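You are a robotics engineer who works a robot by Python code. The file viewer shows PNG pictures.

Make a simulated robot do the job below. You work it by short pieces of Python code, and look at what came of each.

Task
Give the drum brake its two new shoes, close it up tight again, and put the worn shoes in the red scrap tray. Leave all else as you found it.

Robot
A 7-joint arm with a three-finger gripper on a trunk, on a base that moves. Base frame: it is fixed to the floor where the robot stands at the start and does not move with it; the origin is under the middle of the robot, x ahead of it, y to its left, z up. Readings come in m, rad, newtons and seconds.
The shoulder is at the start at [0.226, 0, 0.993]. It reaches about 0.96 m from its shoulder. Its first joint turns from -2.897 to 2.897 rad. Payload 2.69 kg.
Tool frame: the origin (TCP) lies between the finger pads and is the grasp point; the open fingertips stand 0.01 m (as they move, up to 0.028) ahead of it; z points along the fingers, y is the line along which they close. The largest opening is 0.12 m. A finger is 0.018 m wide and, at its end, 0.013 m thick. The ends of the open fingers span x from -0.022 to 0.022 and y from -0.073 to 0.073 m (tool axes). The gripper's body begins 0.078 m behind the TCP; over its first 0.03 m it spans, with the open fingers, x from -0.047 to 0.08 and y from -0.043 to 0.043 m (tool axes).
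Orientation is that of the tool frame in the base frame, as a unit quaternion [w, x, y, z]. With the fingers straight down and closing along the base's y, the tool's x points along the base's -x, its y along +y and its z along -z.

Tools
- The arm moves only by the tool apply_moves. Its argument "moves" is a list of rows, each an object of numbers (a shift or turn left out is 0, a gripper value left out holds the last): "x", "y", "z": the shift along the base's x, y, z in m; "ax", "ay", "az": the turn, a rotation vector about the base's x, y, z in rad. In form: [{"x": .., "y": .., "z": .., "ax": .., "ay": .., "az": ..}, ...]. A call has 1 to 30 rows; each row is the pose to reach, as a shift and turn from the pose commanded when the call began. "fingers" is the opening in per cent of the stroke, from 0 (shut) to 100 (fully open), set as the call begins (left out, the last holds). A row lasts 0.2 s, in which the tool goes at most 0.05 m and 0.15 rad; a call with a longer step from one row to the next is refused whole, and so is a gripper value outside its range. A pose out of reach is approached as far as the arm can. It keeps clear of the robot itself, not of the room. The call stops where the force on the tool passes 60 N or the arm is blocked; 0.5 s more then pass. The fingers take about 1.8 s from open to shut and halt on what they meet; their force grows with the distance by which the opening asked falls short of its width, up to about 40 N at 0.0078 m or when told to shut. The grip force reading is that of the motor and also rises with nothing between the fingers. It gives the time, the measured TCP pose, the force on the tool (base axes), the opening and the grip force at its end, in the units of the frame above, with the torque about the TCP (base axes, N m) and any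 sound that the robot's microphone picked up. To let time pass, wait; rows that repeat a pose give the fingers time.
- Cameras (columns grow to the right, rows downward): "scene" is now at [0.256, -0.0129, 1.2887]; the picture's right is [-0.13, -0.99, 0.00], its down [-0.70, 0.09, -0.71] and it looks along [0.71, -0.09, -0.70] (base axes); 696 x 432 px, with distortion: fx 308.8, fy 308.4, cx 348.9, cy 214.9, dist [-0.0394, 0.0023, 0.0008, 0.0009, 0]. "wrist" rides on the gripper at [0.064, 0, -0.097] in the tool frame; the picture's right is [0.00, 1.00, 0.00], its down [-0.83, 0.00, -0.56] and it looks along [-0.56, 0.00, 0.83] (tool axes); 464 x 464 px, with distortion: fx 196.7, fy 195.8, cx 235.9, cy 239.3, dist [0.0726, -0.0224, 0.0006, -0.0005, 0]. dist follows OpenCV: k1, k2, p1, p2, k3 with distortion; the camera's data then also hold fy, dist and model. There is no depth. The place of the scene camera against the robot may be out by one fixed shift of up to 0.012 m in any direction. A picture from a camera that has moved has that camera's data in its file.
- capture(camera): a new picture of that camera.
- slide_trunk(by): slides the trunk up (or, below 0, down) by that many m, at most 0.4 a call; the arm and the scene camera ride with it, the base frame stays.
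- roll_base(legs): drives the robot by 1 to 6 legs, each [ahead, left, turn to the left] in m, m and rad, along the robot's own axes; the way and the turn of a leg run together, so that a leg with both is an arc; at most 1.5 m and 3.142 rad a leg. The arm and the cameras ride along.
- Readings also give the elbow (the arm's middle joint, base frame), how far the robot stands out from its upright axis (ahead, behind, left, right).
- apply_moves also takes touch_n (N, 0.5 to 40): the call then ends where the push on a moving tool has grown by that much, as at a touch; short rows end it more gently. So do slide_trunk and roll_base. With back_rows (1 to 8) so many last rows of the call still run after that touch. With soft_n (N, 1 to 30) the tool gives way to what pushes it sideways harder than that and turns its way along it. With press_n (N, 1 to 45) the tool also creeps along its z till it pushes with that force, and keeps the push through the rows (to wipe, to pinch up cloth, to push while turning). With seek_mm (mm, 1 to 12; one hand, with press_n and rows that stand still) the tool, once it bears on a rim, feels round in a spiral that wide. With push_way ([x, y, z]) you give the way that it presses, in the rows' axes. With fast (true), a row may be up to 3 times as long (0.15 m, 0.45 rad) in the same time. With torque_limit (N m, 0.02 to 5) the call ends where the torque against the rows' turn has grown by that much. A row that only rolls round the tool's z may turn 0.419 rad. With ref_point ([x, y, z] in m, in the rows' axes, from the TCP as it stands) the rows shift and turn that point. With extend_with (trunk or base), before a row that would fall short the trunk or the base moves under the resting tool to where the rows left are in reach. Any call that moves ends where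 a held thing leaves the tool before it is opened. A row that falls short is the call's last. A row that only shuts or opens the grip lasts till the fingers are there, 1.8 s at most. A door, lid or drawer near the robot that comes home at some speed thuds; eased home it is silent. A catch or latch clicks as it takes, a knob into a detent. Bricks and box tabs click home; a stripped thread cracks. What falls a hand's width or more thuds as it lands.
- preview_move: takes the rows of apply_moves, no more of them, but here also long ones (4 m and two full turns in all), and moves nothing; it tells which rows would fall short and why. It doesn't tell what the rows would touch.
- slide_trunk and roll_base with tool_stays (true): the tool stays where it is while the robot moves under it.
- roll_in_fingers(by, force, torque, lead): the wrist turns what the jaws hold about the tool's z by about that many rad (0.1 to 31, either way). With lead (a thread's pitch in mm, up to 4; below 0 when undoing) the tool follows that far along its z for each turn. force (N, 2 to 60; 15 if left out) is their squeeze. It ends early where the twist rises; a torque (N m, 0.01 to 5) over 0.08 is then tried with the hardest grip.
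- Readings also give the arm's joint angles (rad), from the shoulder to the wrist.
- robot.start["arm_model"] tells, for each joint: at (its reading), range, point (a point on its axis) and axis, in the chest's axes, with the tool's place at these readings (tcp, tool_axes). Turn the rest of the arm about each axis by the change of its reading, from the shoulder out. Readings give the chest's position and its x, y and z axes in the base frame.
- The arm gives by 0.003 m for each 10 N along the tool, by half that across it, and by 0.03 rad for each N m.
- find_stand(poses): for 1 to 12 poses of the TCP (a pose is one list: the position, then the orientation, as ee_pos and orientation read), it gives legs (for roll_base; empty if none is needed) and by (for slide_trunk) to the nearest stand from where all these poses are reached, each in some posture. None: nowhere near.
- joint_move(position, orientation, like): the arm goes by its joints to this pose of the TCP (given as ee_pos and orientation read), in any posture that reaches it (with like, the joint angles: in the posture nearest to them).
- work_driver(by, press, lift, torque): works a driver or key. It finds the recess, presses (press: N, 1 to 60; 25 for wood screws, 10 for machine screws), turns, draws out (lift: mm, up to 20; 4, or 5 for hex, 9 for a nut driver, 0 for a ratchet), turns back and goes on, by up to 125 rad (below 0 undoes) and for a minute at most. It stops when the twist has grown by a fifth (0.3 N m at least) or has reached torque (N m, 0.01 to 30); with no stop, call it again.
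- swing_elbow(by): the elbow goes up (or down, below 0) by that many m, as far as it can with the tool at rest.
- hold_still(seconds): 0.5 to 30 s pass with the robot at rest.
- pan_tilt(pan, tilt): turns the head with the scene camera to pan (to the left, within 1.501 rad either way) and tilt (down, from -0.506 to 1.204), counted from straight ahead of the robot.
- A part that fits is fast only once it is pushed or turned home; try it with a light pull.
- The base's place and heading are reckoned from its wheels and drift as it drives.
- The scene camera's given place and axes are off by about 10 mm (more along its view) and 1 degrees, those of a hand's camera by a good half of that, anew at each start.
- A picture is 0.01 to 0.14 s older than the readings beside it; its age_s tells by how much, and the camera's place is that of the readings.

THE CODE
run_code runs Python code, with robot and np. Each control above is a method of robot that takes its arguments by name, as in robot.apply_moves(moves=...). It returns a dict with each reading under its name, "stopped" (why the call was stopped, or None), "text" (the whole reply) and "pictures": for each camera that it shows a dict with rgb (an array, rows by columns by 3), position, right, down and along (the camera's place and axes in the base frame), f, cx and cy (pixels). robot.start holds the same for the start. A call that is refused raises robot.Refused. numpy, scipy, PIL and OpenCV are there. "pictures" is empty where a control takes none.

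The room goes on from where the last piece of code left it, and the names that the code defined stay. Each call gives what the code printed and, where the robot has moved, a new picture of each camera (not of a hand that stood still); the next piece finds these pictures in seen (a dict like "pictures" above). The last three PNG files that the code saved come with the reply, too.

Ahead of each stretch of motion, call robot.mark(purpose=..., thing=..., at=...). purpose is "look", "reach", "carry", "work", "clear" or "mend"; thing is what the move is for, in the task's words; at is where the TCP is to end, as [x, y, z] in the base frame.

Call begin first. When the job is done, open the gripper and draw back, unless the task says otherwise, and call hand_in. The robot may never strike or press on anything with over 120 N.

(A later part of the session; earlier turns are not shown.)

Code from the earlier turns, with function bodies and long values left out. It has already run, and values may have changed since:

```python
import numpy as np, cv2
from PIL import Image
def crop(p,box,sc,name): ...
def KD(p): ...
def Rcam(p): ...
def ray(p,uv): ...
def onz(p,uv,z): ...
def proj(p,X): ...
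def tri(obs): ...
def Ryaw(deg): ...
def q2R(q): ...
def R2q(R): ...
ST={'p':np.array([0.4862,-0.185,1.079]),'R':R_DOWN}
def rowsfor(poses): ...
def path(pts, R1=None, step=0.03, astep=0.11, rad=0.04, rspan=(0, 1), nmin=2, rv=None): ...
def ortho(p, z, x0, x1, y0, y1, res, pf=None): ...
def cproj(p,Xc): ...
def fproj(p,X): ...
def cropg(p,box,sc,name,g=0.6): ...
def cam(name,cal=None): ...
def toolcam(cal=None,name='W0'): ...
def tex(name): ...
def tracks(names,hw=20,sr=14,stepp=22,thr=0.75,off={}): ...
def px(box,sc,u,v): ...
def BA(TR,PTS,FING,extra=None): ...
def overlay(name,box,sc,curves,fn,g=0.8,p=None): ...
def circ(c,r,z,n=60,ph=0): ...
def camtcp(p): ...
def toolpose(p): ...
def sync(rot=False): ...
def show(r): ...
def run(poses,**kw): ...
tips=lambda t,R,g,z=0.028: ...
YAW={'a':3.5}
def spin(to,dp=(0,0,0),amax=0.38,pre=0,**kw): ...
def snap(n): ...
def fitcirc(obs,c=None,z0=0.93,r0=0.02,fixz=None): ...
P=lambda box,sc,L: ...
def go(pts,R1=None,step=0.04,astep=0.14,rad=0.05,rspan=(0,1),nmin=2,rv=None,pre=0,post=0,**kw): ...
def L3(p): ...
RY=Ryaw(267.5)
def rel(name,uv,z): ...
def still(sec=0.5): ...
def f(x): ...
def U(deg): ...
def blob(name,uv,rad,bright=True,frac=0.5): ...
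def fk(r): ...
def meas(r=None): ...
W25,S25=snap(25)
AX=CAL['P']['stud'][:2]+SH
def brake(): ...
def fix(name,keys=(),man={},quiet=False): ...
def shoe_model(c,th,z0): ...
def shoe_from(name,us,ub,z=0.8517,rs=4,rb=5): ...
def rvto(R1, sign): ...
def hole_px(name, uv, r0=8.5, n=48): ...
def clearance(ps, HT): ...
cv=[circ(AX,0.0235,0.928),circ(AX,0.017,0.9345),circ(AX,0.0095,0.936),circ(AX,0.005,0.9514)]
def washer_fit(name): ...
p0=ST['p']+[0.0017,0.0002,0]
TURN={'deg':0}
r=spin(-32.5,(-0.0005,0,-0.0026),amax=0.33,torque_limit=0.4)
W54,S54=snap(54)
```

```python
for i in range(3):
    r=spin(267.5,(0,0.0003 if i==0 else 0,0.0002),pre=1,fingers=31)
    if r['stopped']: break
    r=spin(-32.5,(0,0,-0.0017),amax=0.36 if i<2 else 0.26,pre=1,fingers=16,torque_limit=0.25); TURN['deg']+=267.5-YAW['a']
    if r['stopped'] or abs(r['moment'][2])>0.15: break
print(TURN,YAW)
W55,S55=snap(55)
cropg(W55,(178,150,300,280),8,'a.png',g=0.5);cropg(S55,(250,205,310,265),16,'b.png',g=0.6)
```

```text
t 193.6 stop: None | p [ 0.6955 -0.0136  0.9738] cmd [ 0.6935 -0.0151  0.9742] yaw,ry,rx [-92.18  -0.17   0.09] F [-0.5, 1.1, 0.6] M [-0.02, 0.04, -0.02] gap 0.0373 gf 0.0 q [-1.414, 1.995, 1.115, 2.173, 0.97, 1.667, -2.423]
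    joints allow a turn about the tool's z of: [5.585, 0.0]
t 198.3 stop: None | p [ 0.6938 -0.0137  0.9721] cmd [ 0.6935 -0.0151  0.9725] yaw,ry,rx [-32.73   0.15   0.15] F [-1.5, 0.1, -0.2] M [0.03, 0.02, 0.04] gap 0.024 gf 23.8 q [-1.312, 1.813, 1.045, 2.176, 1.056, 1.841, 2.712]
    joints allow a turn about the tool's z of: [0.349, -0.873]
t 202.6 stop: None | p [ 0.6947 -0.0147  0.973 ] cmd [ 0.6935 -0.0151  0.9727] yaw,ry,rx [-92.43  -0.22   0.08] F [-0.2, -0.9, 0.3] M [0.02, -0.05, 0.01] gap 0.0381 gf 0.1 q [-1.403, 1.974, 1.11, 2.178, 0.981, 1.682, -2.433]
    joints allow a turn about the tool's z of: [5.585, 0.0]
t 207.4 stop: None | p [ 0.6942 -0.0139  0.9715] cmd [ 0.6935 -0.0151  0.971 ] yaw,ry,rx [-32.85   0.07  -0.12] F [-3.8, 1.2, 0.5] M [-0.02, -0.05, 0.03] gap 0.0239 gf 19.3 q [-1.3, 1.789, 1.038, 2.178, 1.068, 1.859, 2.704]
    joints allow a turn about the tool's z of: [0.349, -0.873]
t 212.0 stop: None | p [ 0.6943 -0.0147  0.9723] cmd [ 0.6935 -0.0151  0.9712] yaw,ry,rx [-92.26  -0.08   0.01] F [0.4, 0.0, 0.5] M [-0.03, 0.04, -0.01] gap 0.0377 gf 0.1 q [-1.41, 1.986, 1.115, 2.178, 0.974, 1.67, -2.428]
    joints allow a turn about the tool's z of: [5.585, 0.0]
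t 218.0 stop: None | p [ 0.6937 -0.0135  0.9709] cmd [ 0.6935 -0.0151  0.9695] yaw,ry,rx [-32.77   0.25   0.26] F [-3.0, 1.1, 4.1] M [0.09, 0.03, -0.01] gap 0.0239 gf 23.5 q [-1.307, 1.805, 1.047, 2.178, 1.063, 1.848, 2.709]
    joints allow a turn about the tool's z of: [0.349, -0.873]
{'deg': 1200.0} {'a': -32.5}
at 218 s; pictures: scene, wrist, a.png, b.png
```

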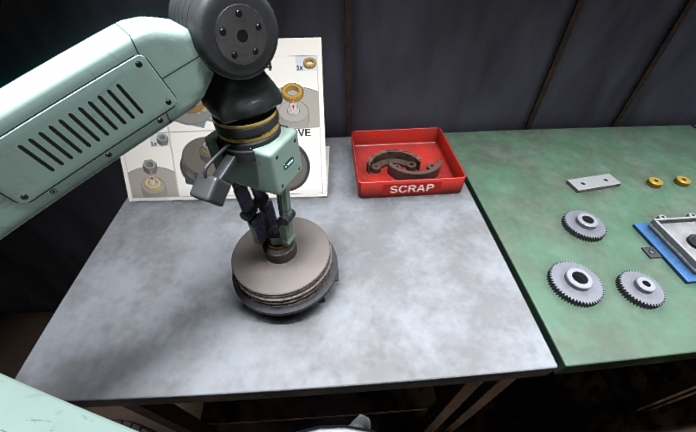

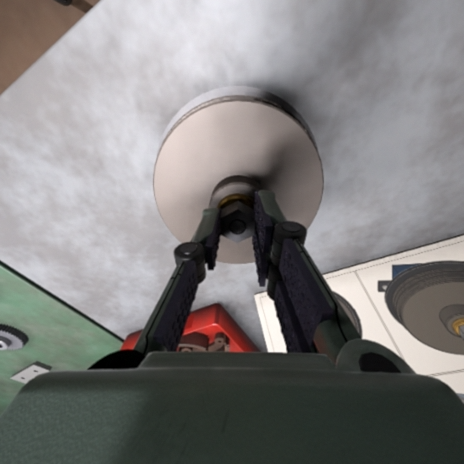

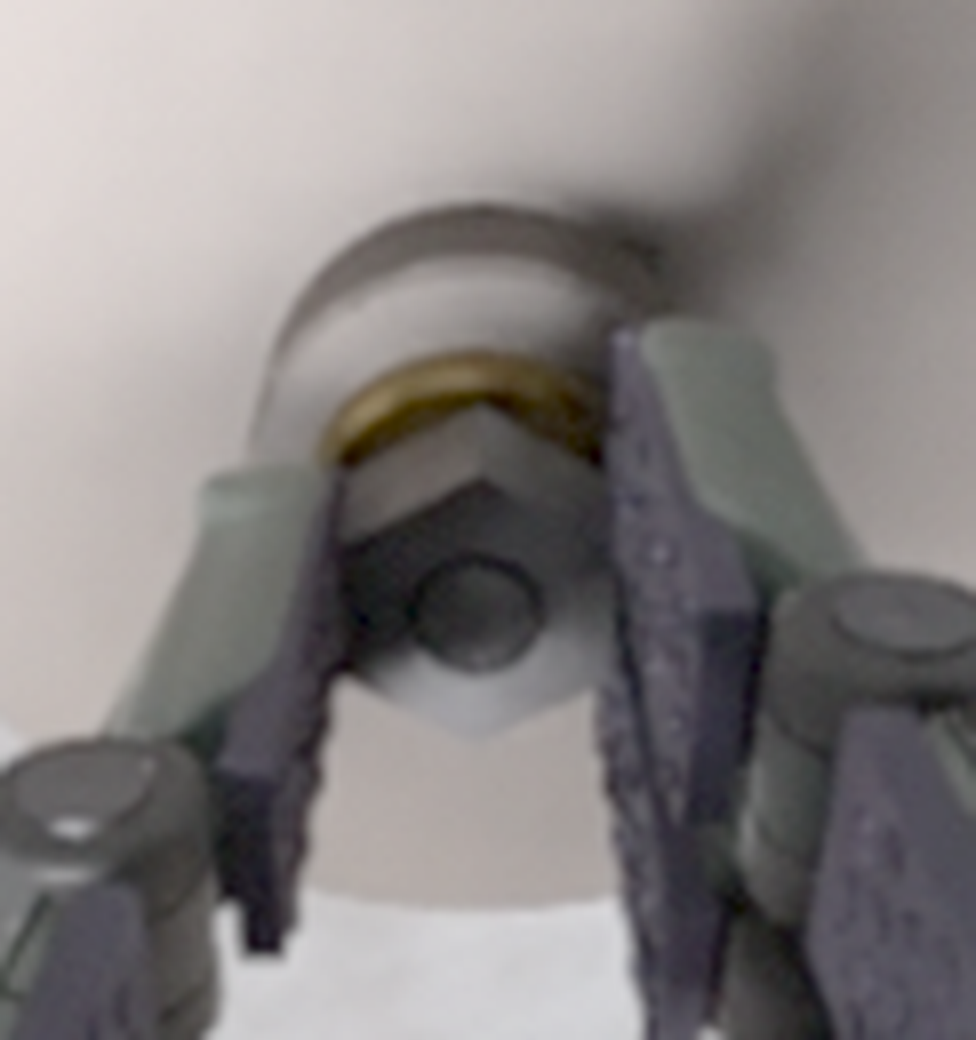

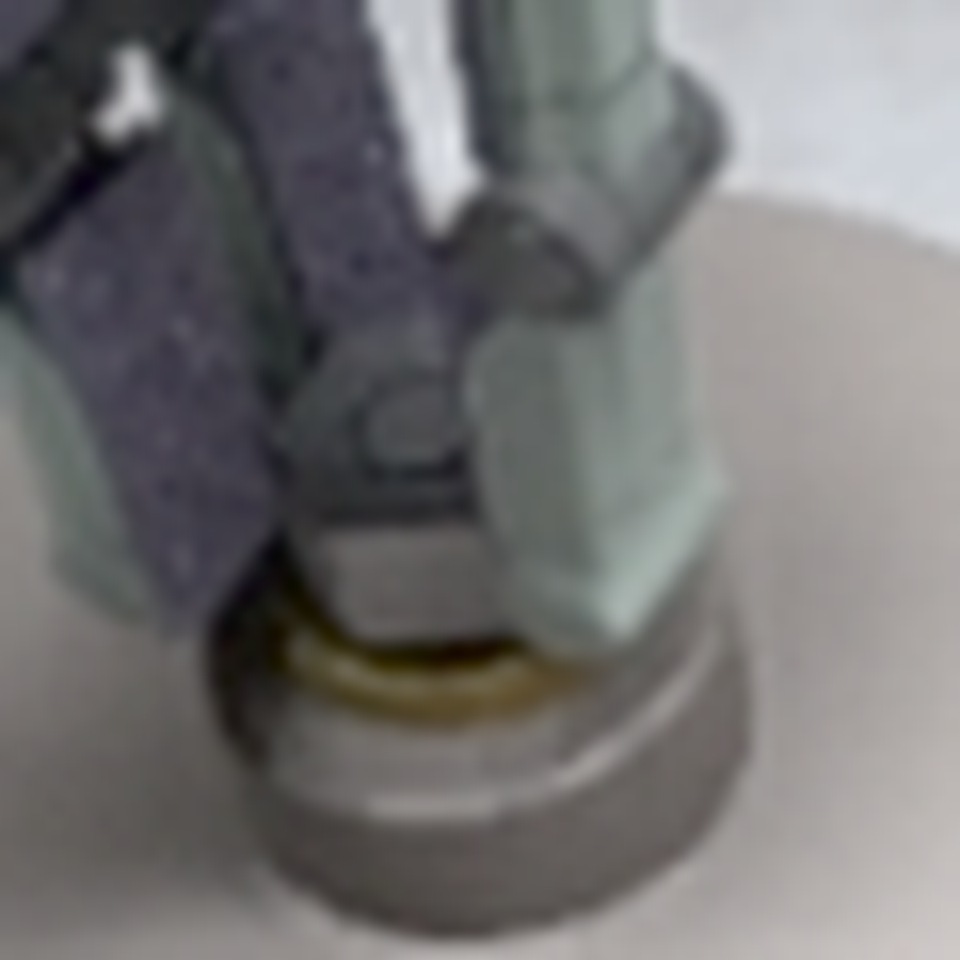

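```python
r=spin(267.5,(-0.0003,0,0.0003),pre=1,fingers=31)
if r['stopped'] is None:
    r=spin(-32.5,(0,0,-0.001),amax=0.225,pre=1,fingers=0,torque_limit=0.4); TURN['deg']+=267.5-YAW['a']
print(TURN,YAW)
W56,S56=snap(56)
cropg(W56,(178,150,300,280),8,'a.png',g=0.5);cropg(S56,(250,205,310,265),16,'b.png',g=0.6)
```

```text
t 222.7 stop: None | p [ 0.695 -0.014  0.97 ] cmd [ 0.6932 -0.0151  0.9698] yaw,ry,rx [-92.38  -0.12   0.16] F [-0.1, -1.5, 0.0] M [0.03, -0.02, 0.0] gap 0.0376 gf 0.0 q [-1.395, 1.957, 1.11, 2.18, 0.993, 1.693, -2.443]
    joints allow a turn about the tool's z of: [5.585, -0.175]
t 229.0 stop: stopped in row 26: the torque grew by the amount asked; the commanded pose is now the measured one | p [ 0.6945 -0.0134  0.9688] cmd [ 0.6945 -0.0134  0.9688] yaw,ry,rx [10.23  0.16  0.13] F [0.1, 0.2, -0.2] M [0.01, -0.11, -0.45] gap 0.0239 gf 39.8 q [-1.347, 1.868, 1.079, 2.182, 1.037, 1.777, 1.997]
    joints allow a turn about the tool's z of: [1.047, -0.524]
    stopped in row 26: the torque grew by the amount asked; the commanded pose is now the measured one
{'deg': np.float64(1457.2669290422177)} {'a': np.float64(10.233070957782218)}
at 229 s; pictures: scene, wrist, a.png, b.png
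```

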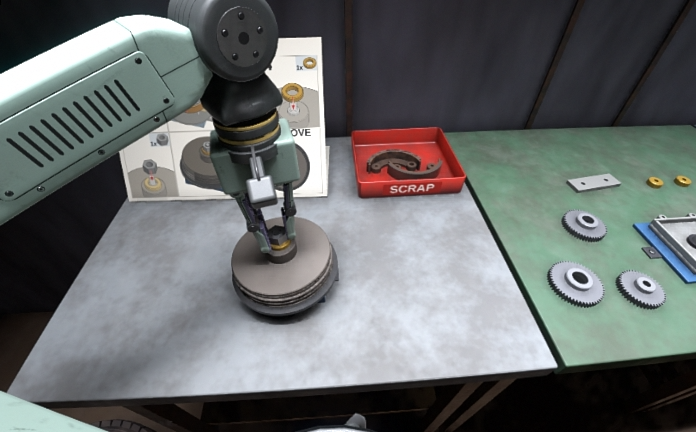

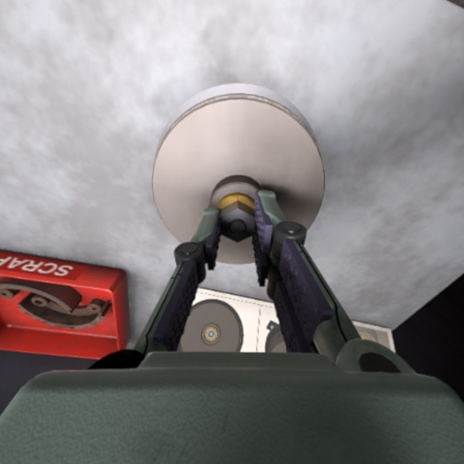

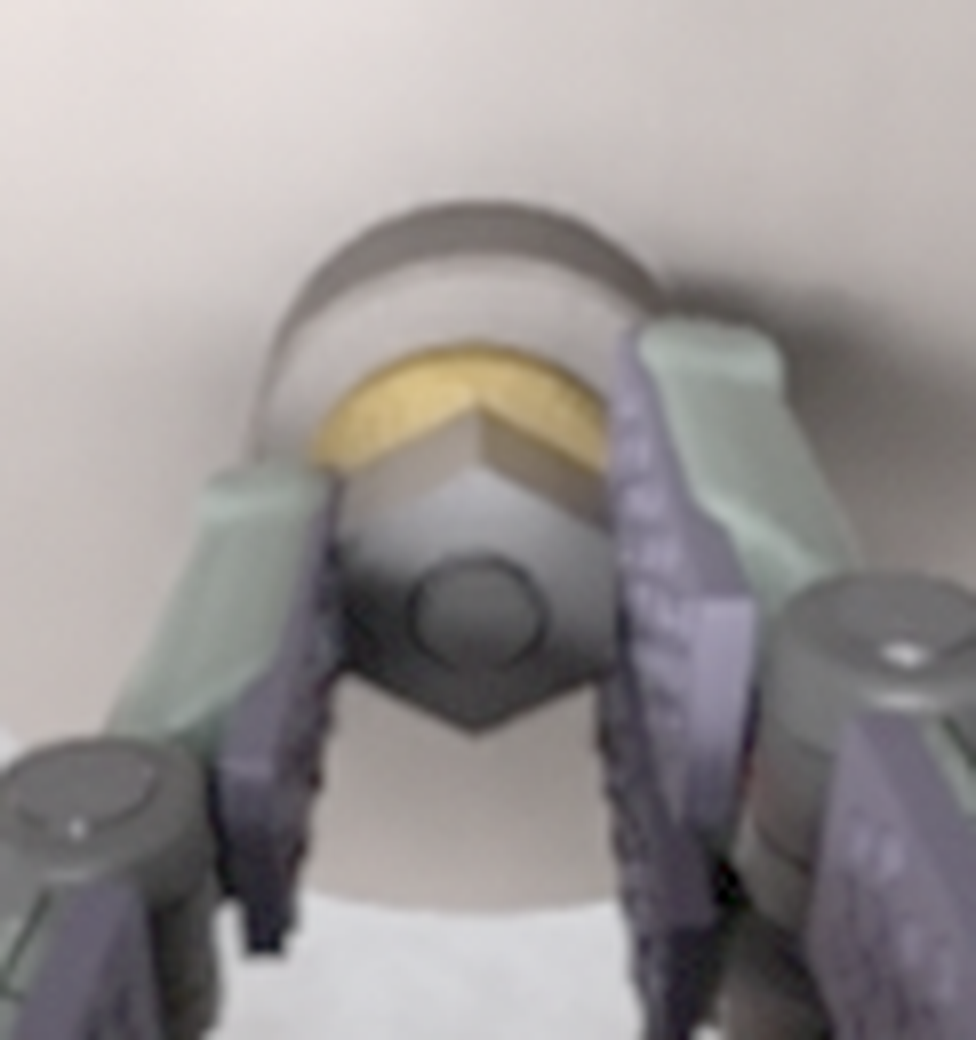

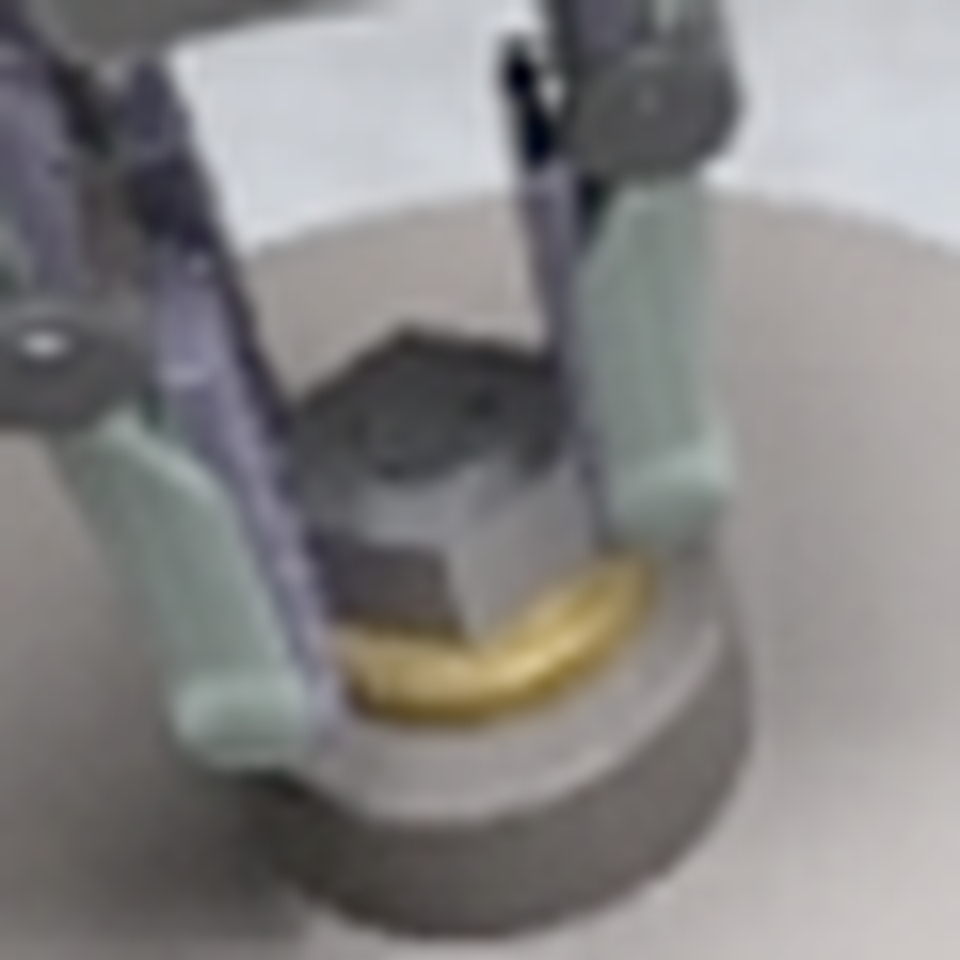

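```python
y0=YAW['a']
rows=[dict(az=-0.02*k) for k in range(1,15)]
r=robot.apply_moves(moves=rows,torque_limit=1.35)
ST['p'],ST['R']=meas(r); show(r)
W57,S57=snap(57)
cropg(W57,(178,150,300,280),8,'a.png',g=0.5);cropg(S57,(250,205,310,265),16,'b.png',g=0.6)
```

```text
t 233.0 stop: None | p [ 0.6942 -0.0138  0.969 ] cmd [ 0.6942 -0.0138  0.969 ] yaw,ry,rx [-3.91  0.07  0.26] F [-2.4, -0.1, 0.6] M [-0.02, 0.01, 0.64] gap 0.0258 gf 39.9 q [-1.347, 1.869, 1.08, 2.183, 1.037, 1.775, 2.244]
    joints allow a turn about the tool's z of: [0.873, -0.524]
at 233 s; pictures: scene, wrist, a.png, b.png
```

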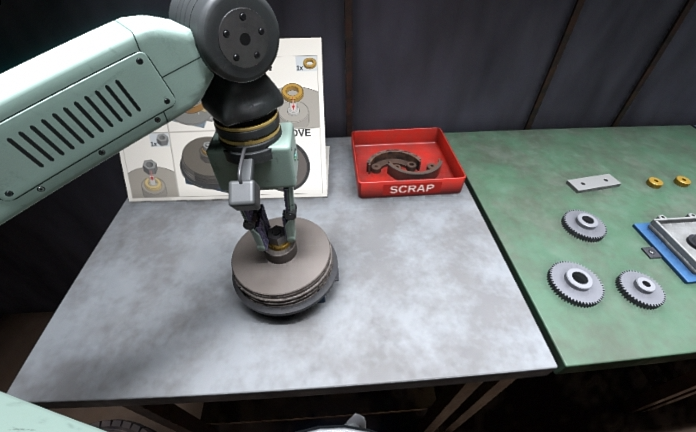

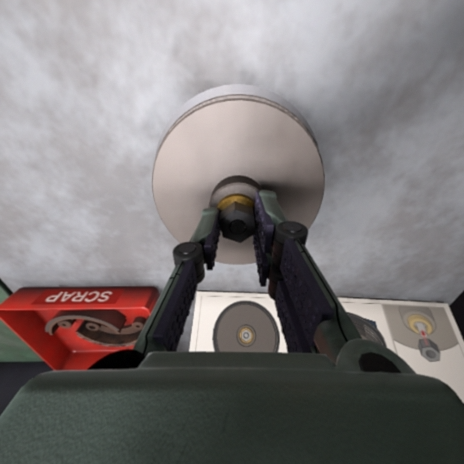

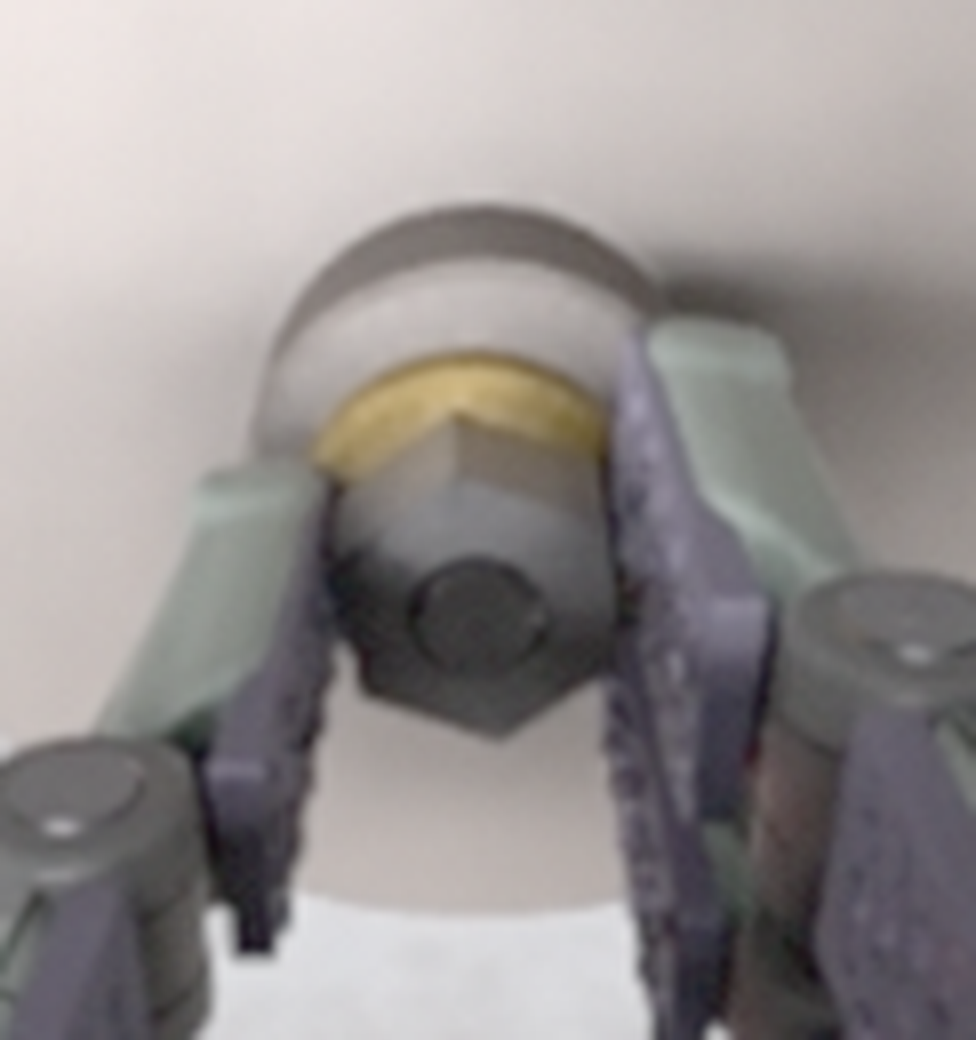

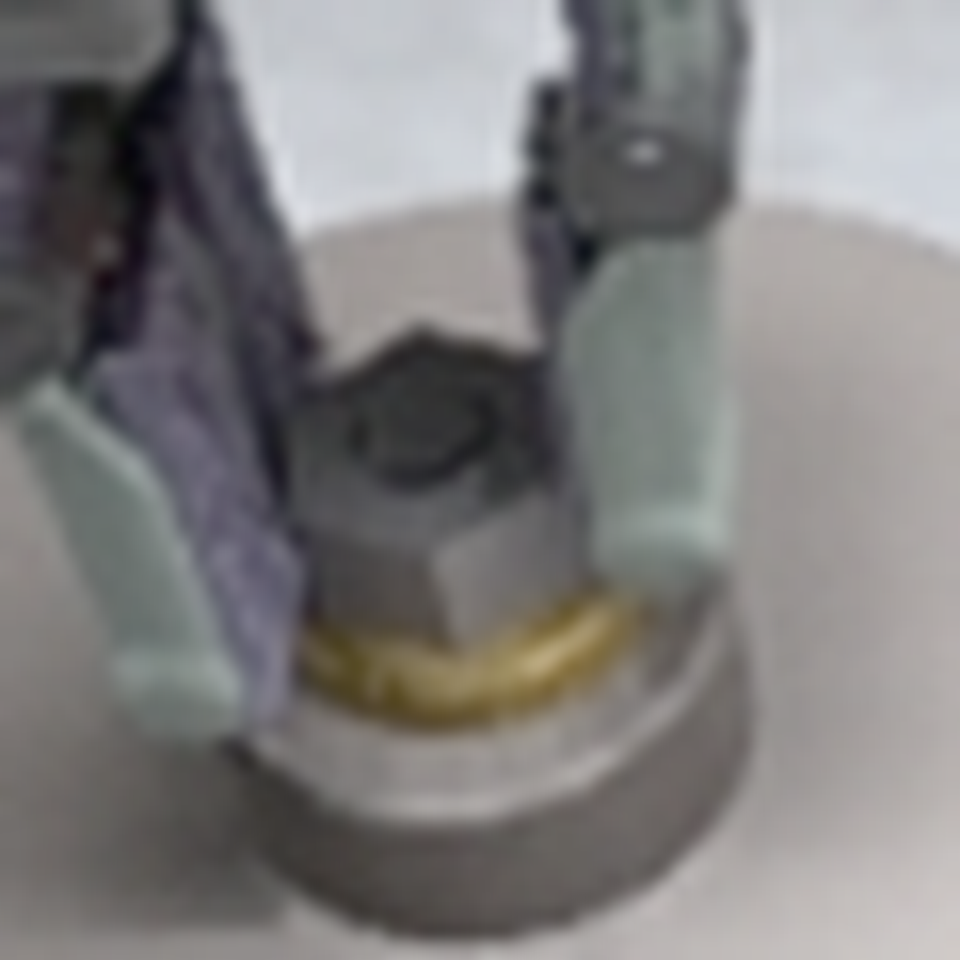

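```python
robot.mark(purpose='clear',thing='nut of the drum brake',at=[0.64,0.10,1.05])
r=run([(ST['p'].copy(),ST['R'])],fingers=40)
ps=path([ST['p']+[0,0,0.065],[0.64,0.10,1.05]],None,step=0.03,rad=0.035)
pv=robot.preview_move(moves=rowsfor(ps))['text']; print(pv)
r=run(ps+[ps[-1]],fingers=100)
W58,S58=snap(58)
overlay('S58',(200,170,370,340),6,[circ(AX,0.0745,0.874,120),circ(AX,0.072,0.908,120),circ(AX,0.0235,0.928),circ(AX,0.0141,0.9503,6,4)],'a.png')
cropg(S58,(340,115,480,210),7,'b.png',g=0.8)
a=S25['rgb'].astype(float);b_=S58['rgb'].astype(float)
Image.fromarray(np.dstack([a.mean(2),b_.mean(2),b_.mean(2)]).astype(np.uint8)).resize((1392,864)).save('c.png')
```

```text
t 233.7 stop: None | p [ 0.6943 -0.0137  0.9688] cmd [ 0.6942 -0.0138  0.969 ] yaw,ry,rx [-4.98  0.1   0.2 ] F [-0.5, 0.3, 0.2] M [0.01, -0.02, -0.02] gap 0.0477 gf 0.2 q [-1.346, 1.866, 1.079, 2.183, 1.038, 1.778, 2.26]
    mean force: [-0.62, 0.46, 0.14]
    joints allow a turn about the tool's z of: [0.873, -0.524]
every row is in reach
t 235.8 stop: None | p [0.6402 0.0994 1.0504] cmd [0.64 0.1  1.05] yaw,ry,rx [-5.01 -0.15  0.13] F [-0.7, -0.2, 0.8] M [0.01, -0.01, 0.0] gap 0.1203 gf 0.1 q [-1.679, 1.908, 0.901, 2.049, 0.923, 1.948, 2.615]
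    joints allow a turn about the tool's z of: [0.349, -0.175]
at 236 s; pictures: scene, wrist, a.png, b.png, c.png
```

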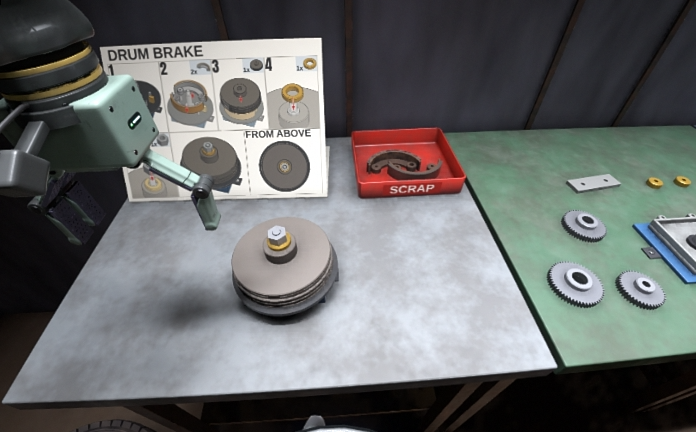

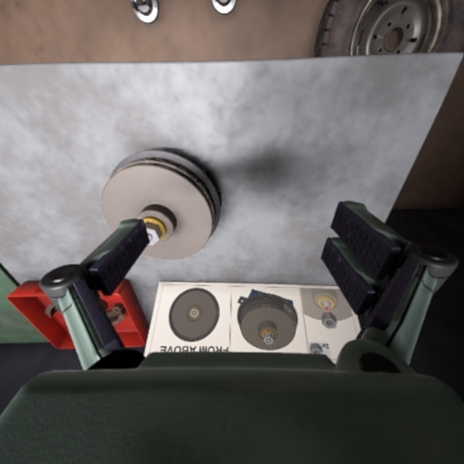

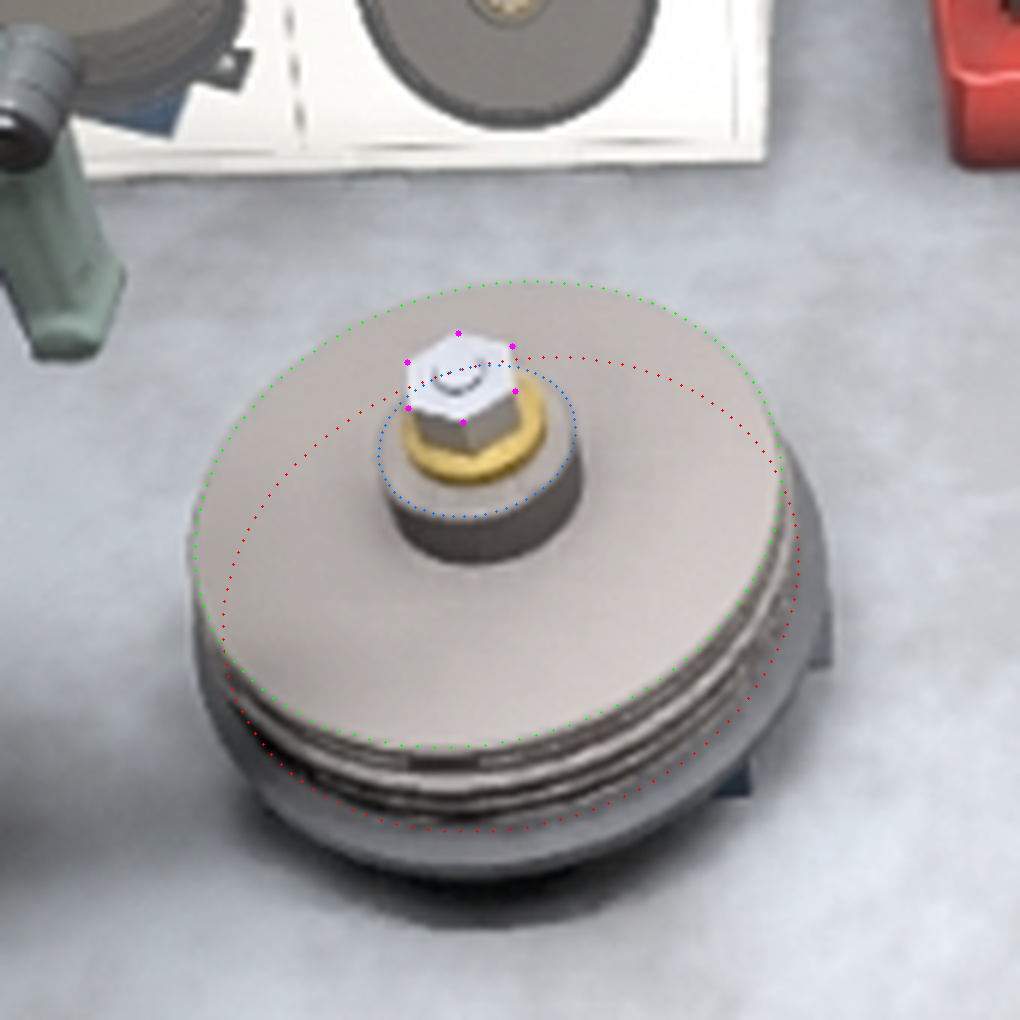

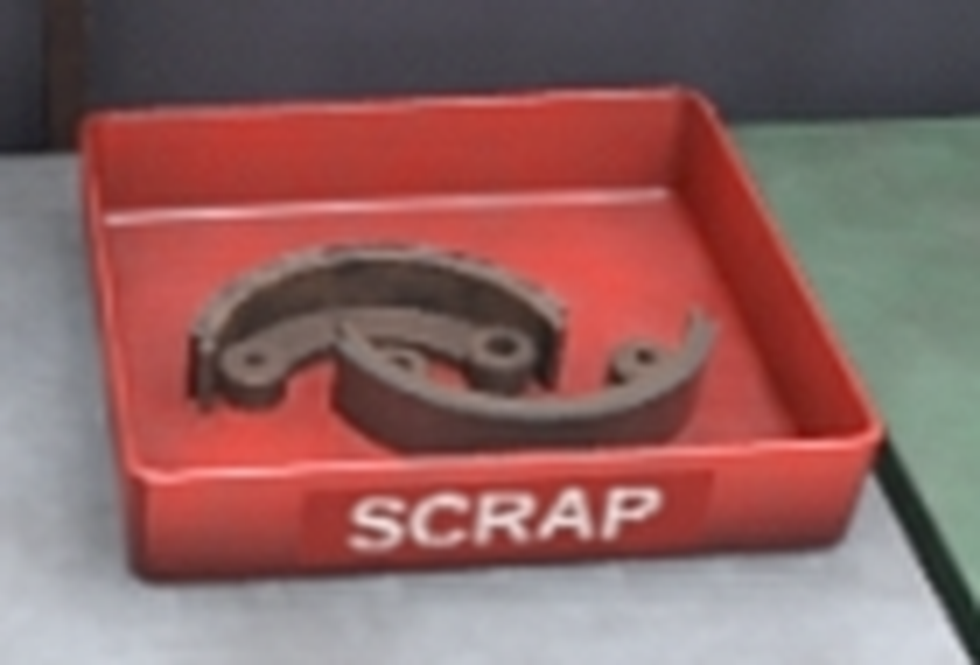

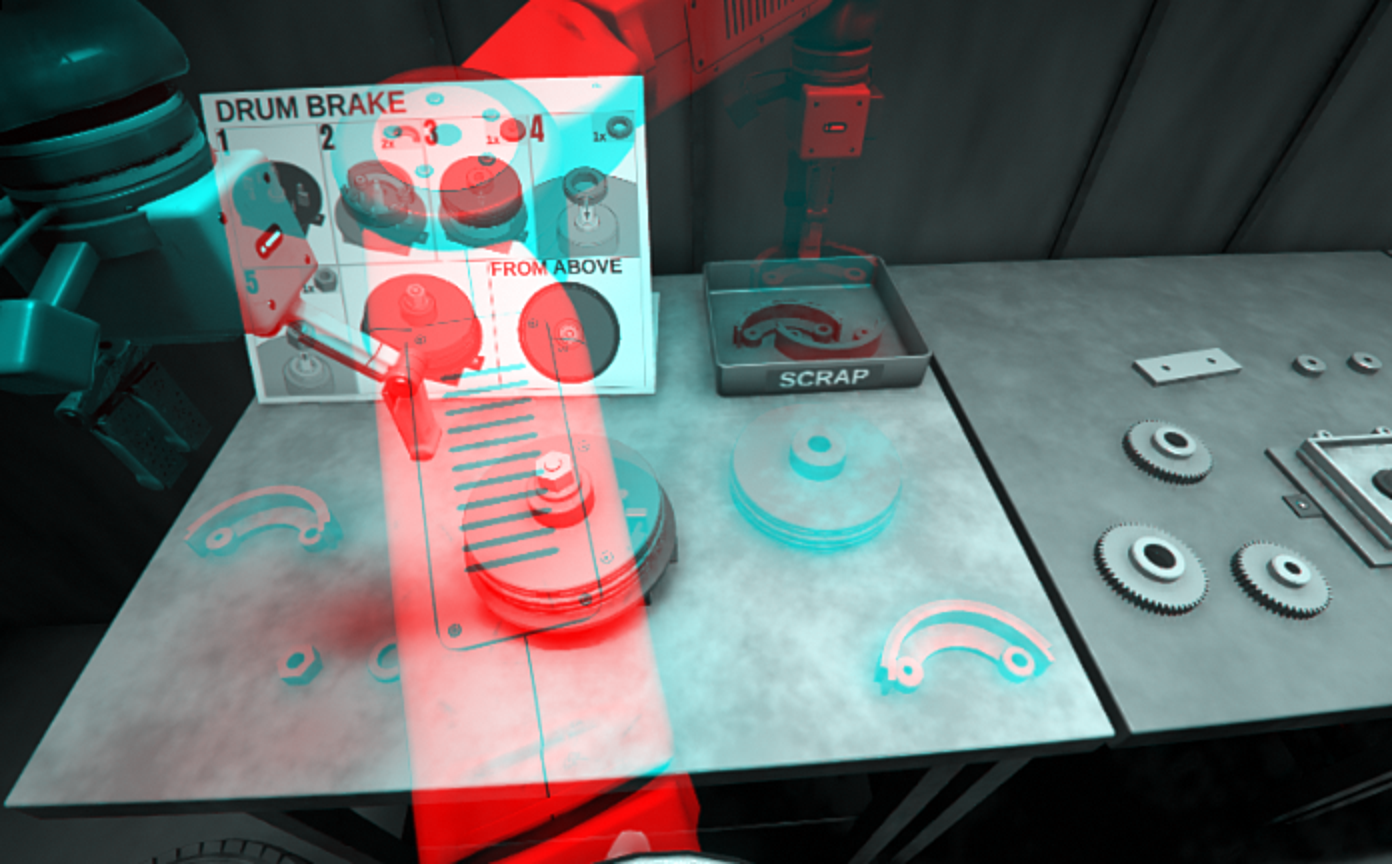

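Request:
hand_in()

```text
Handed in.
```

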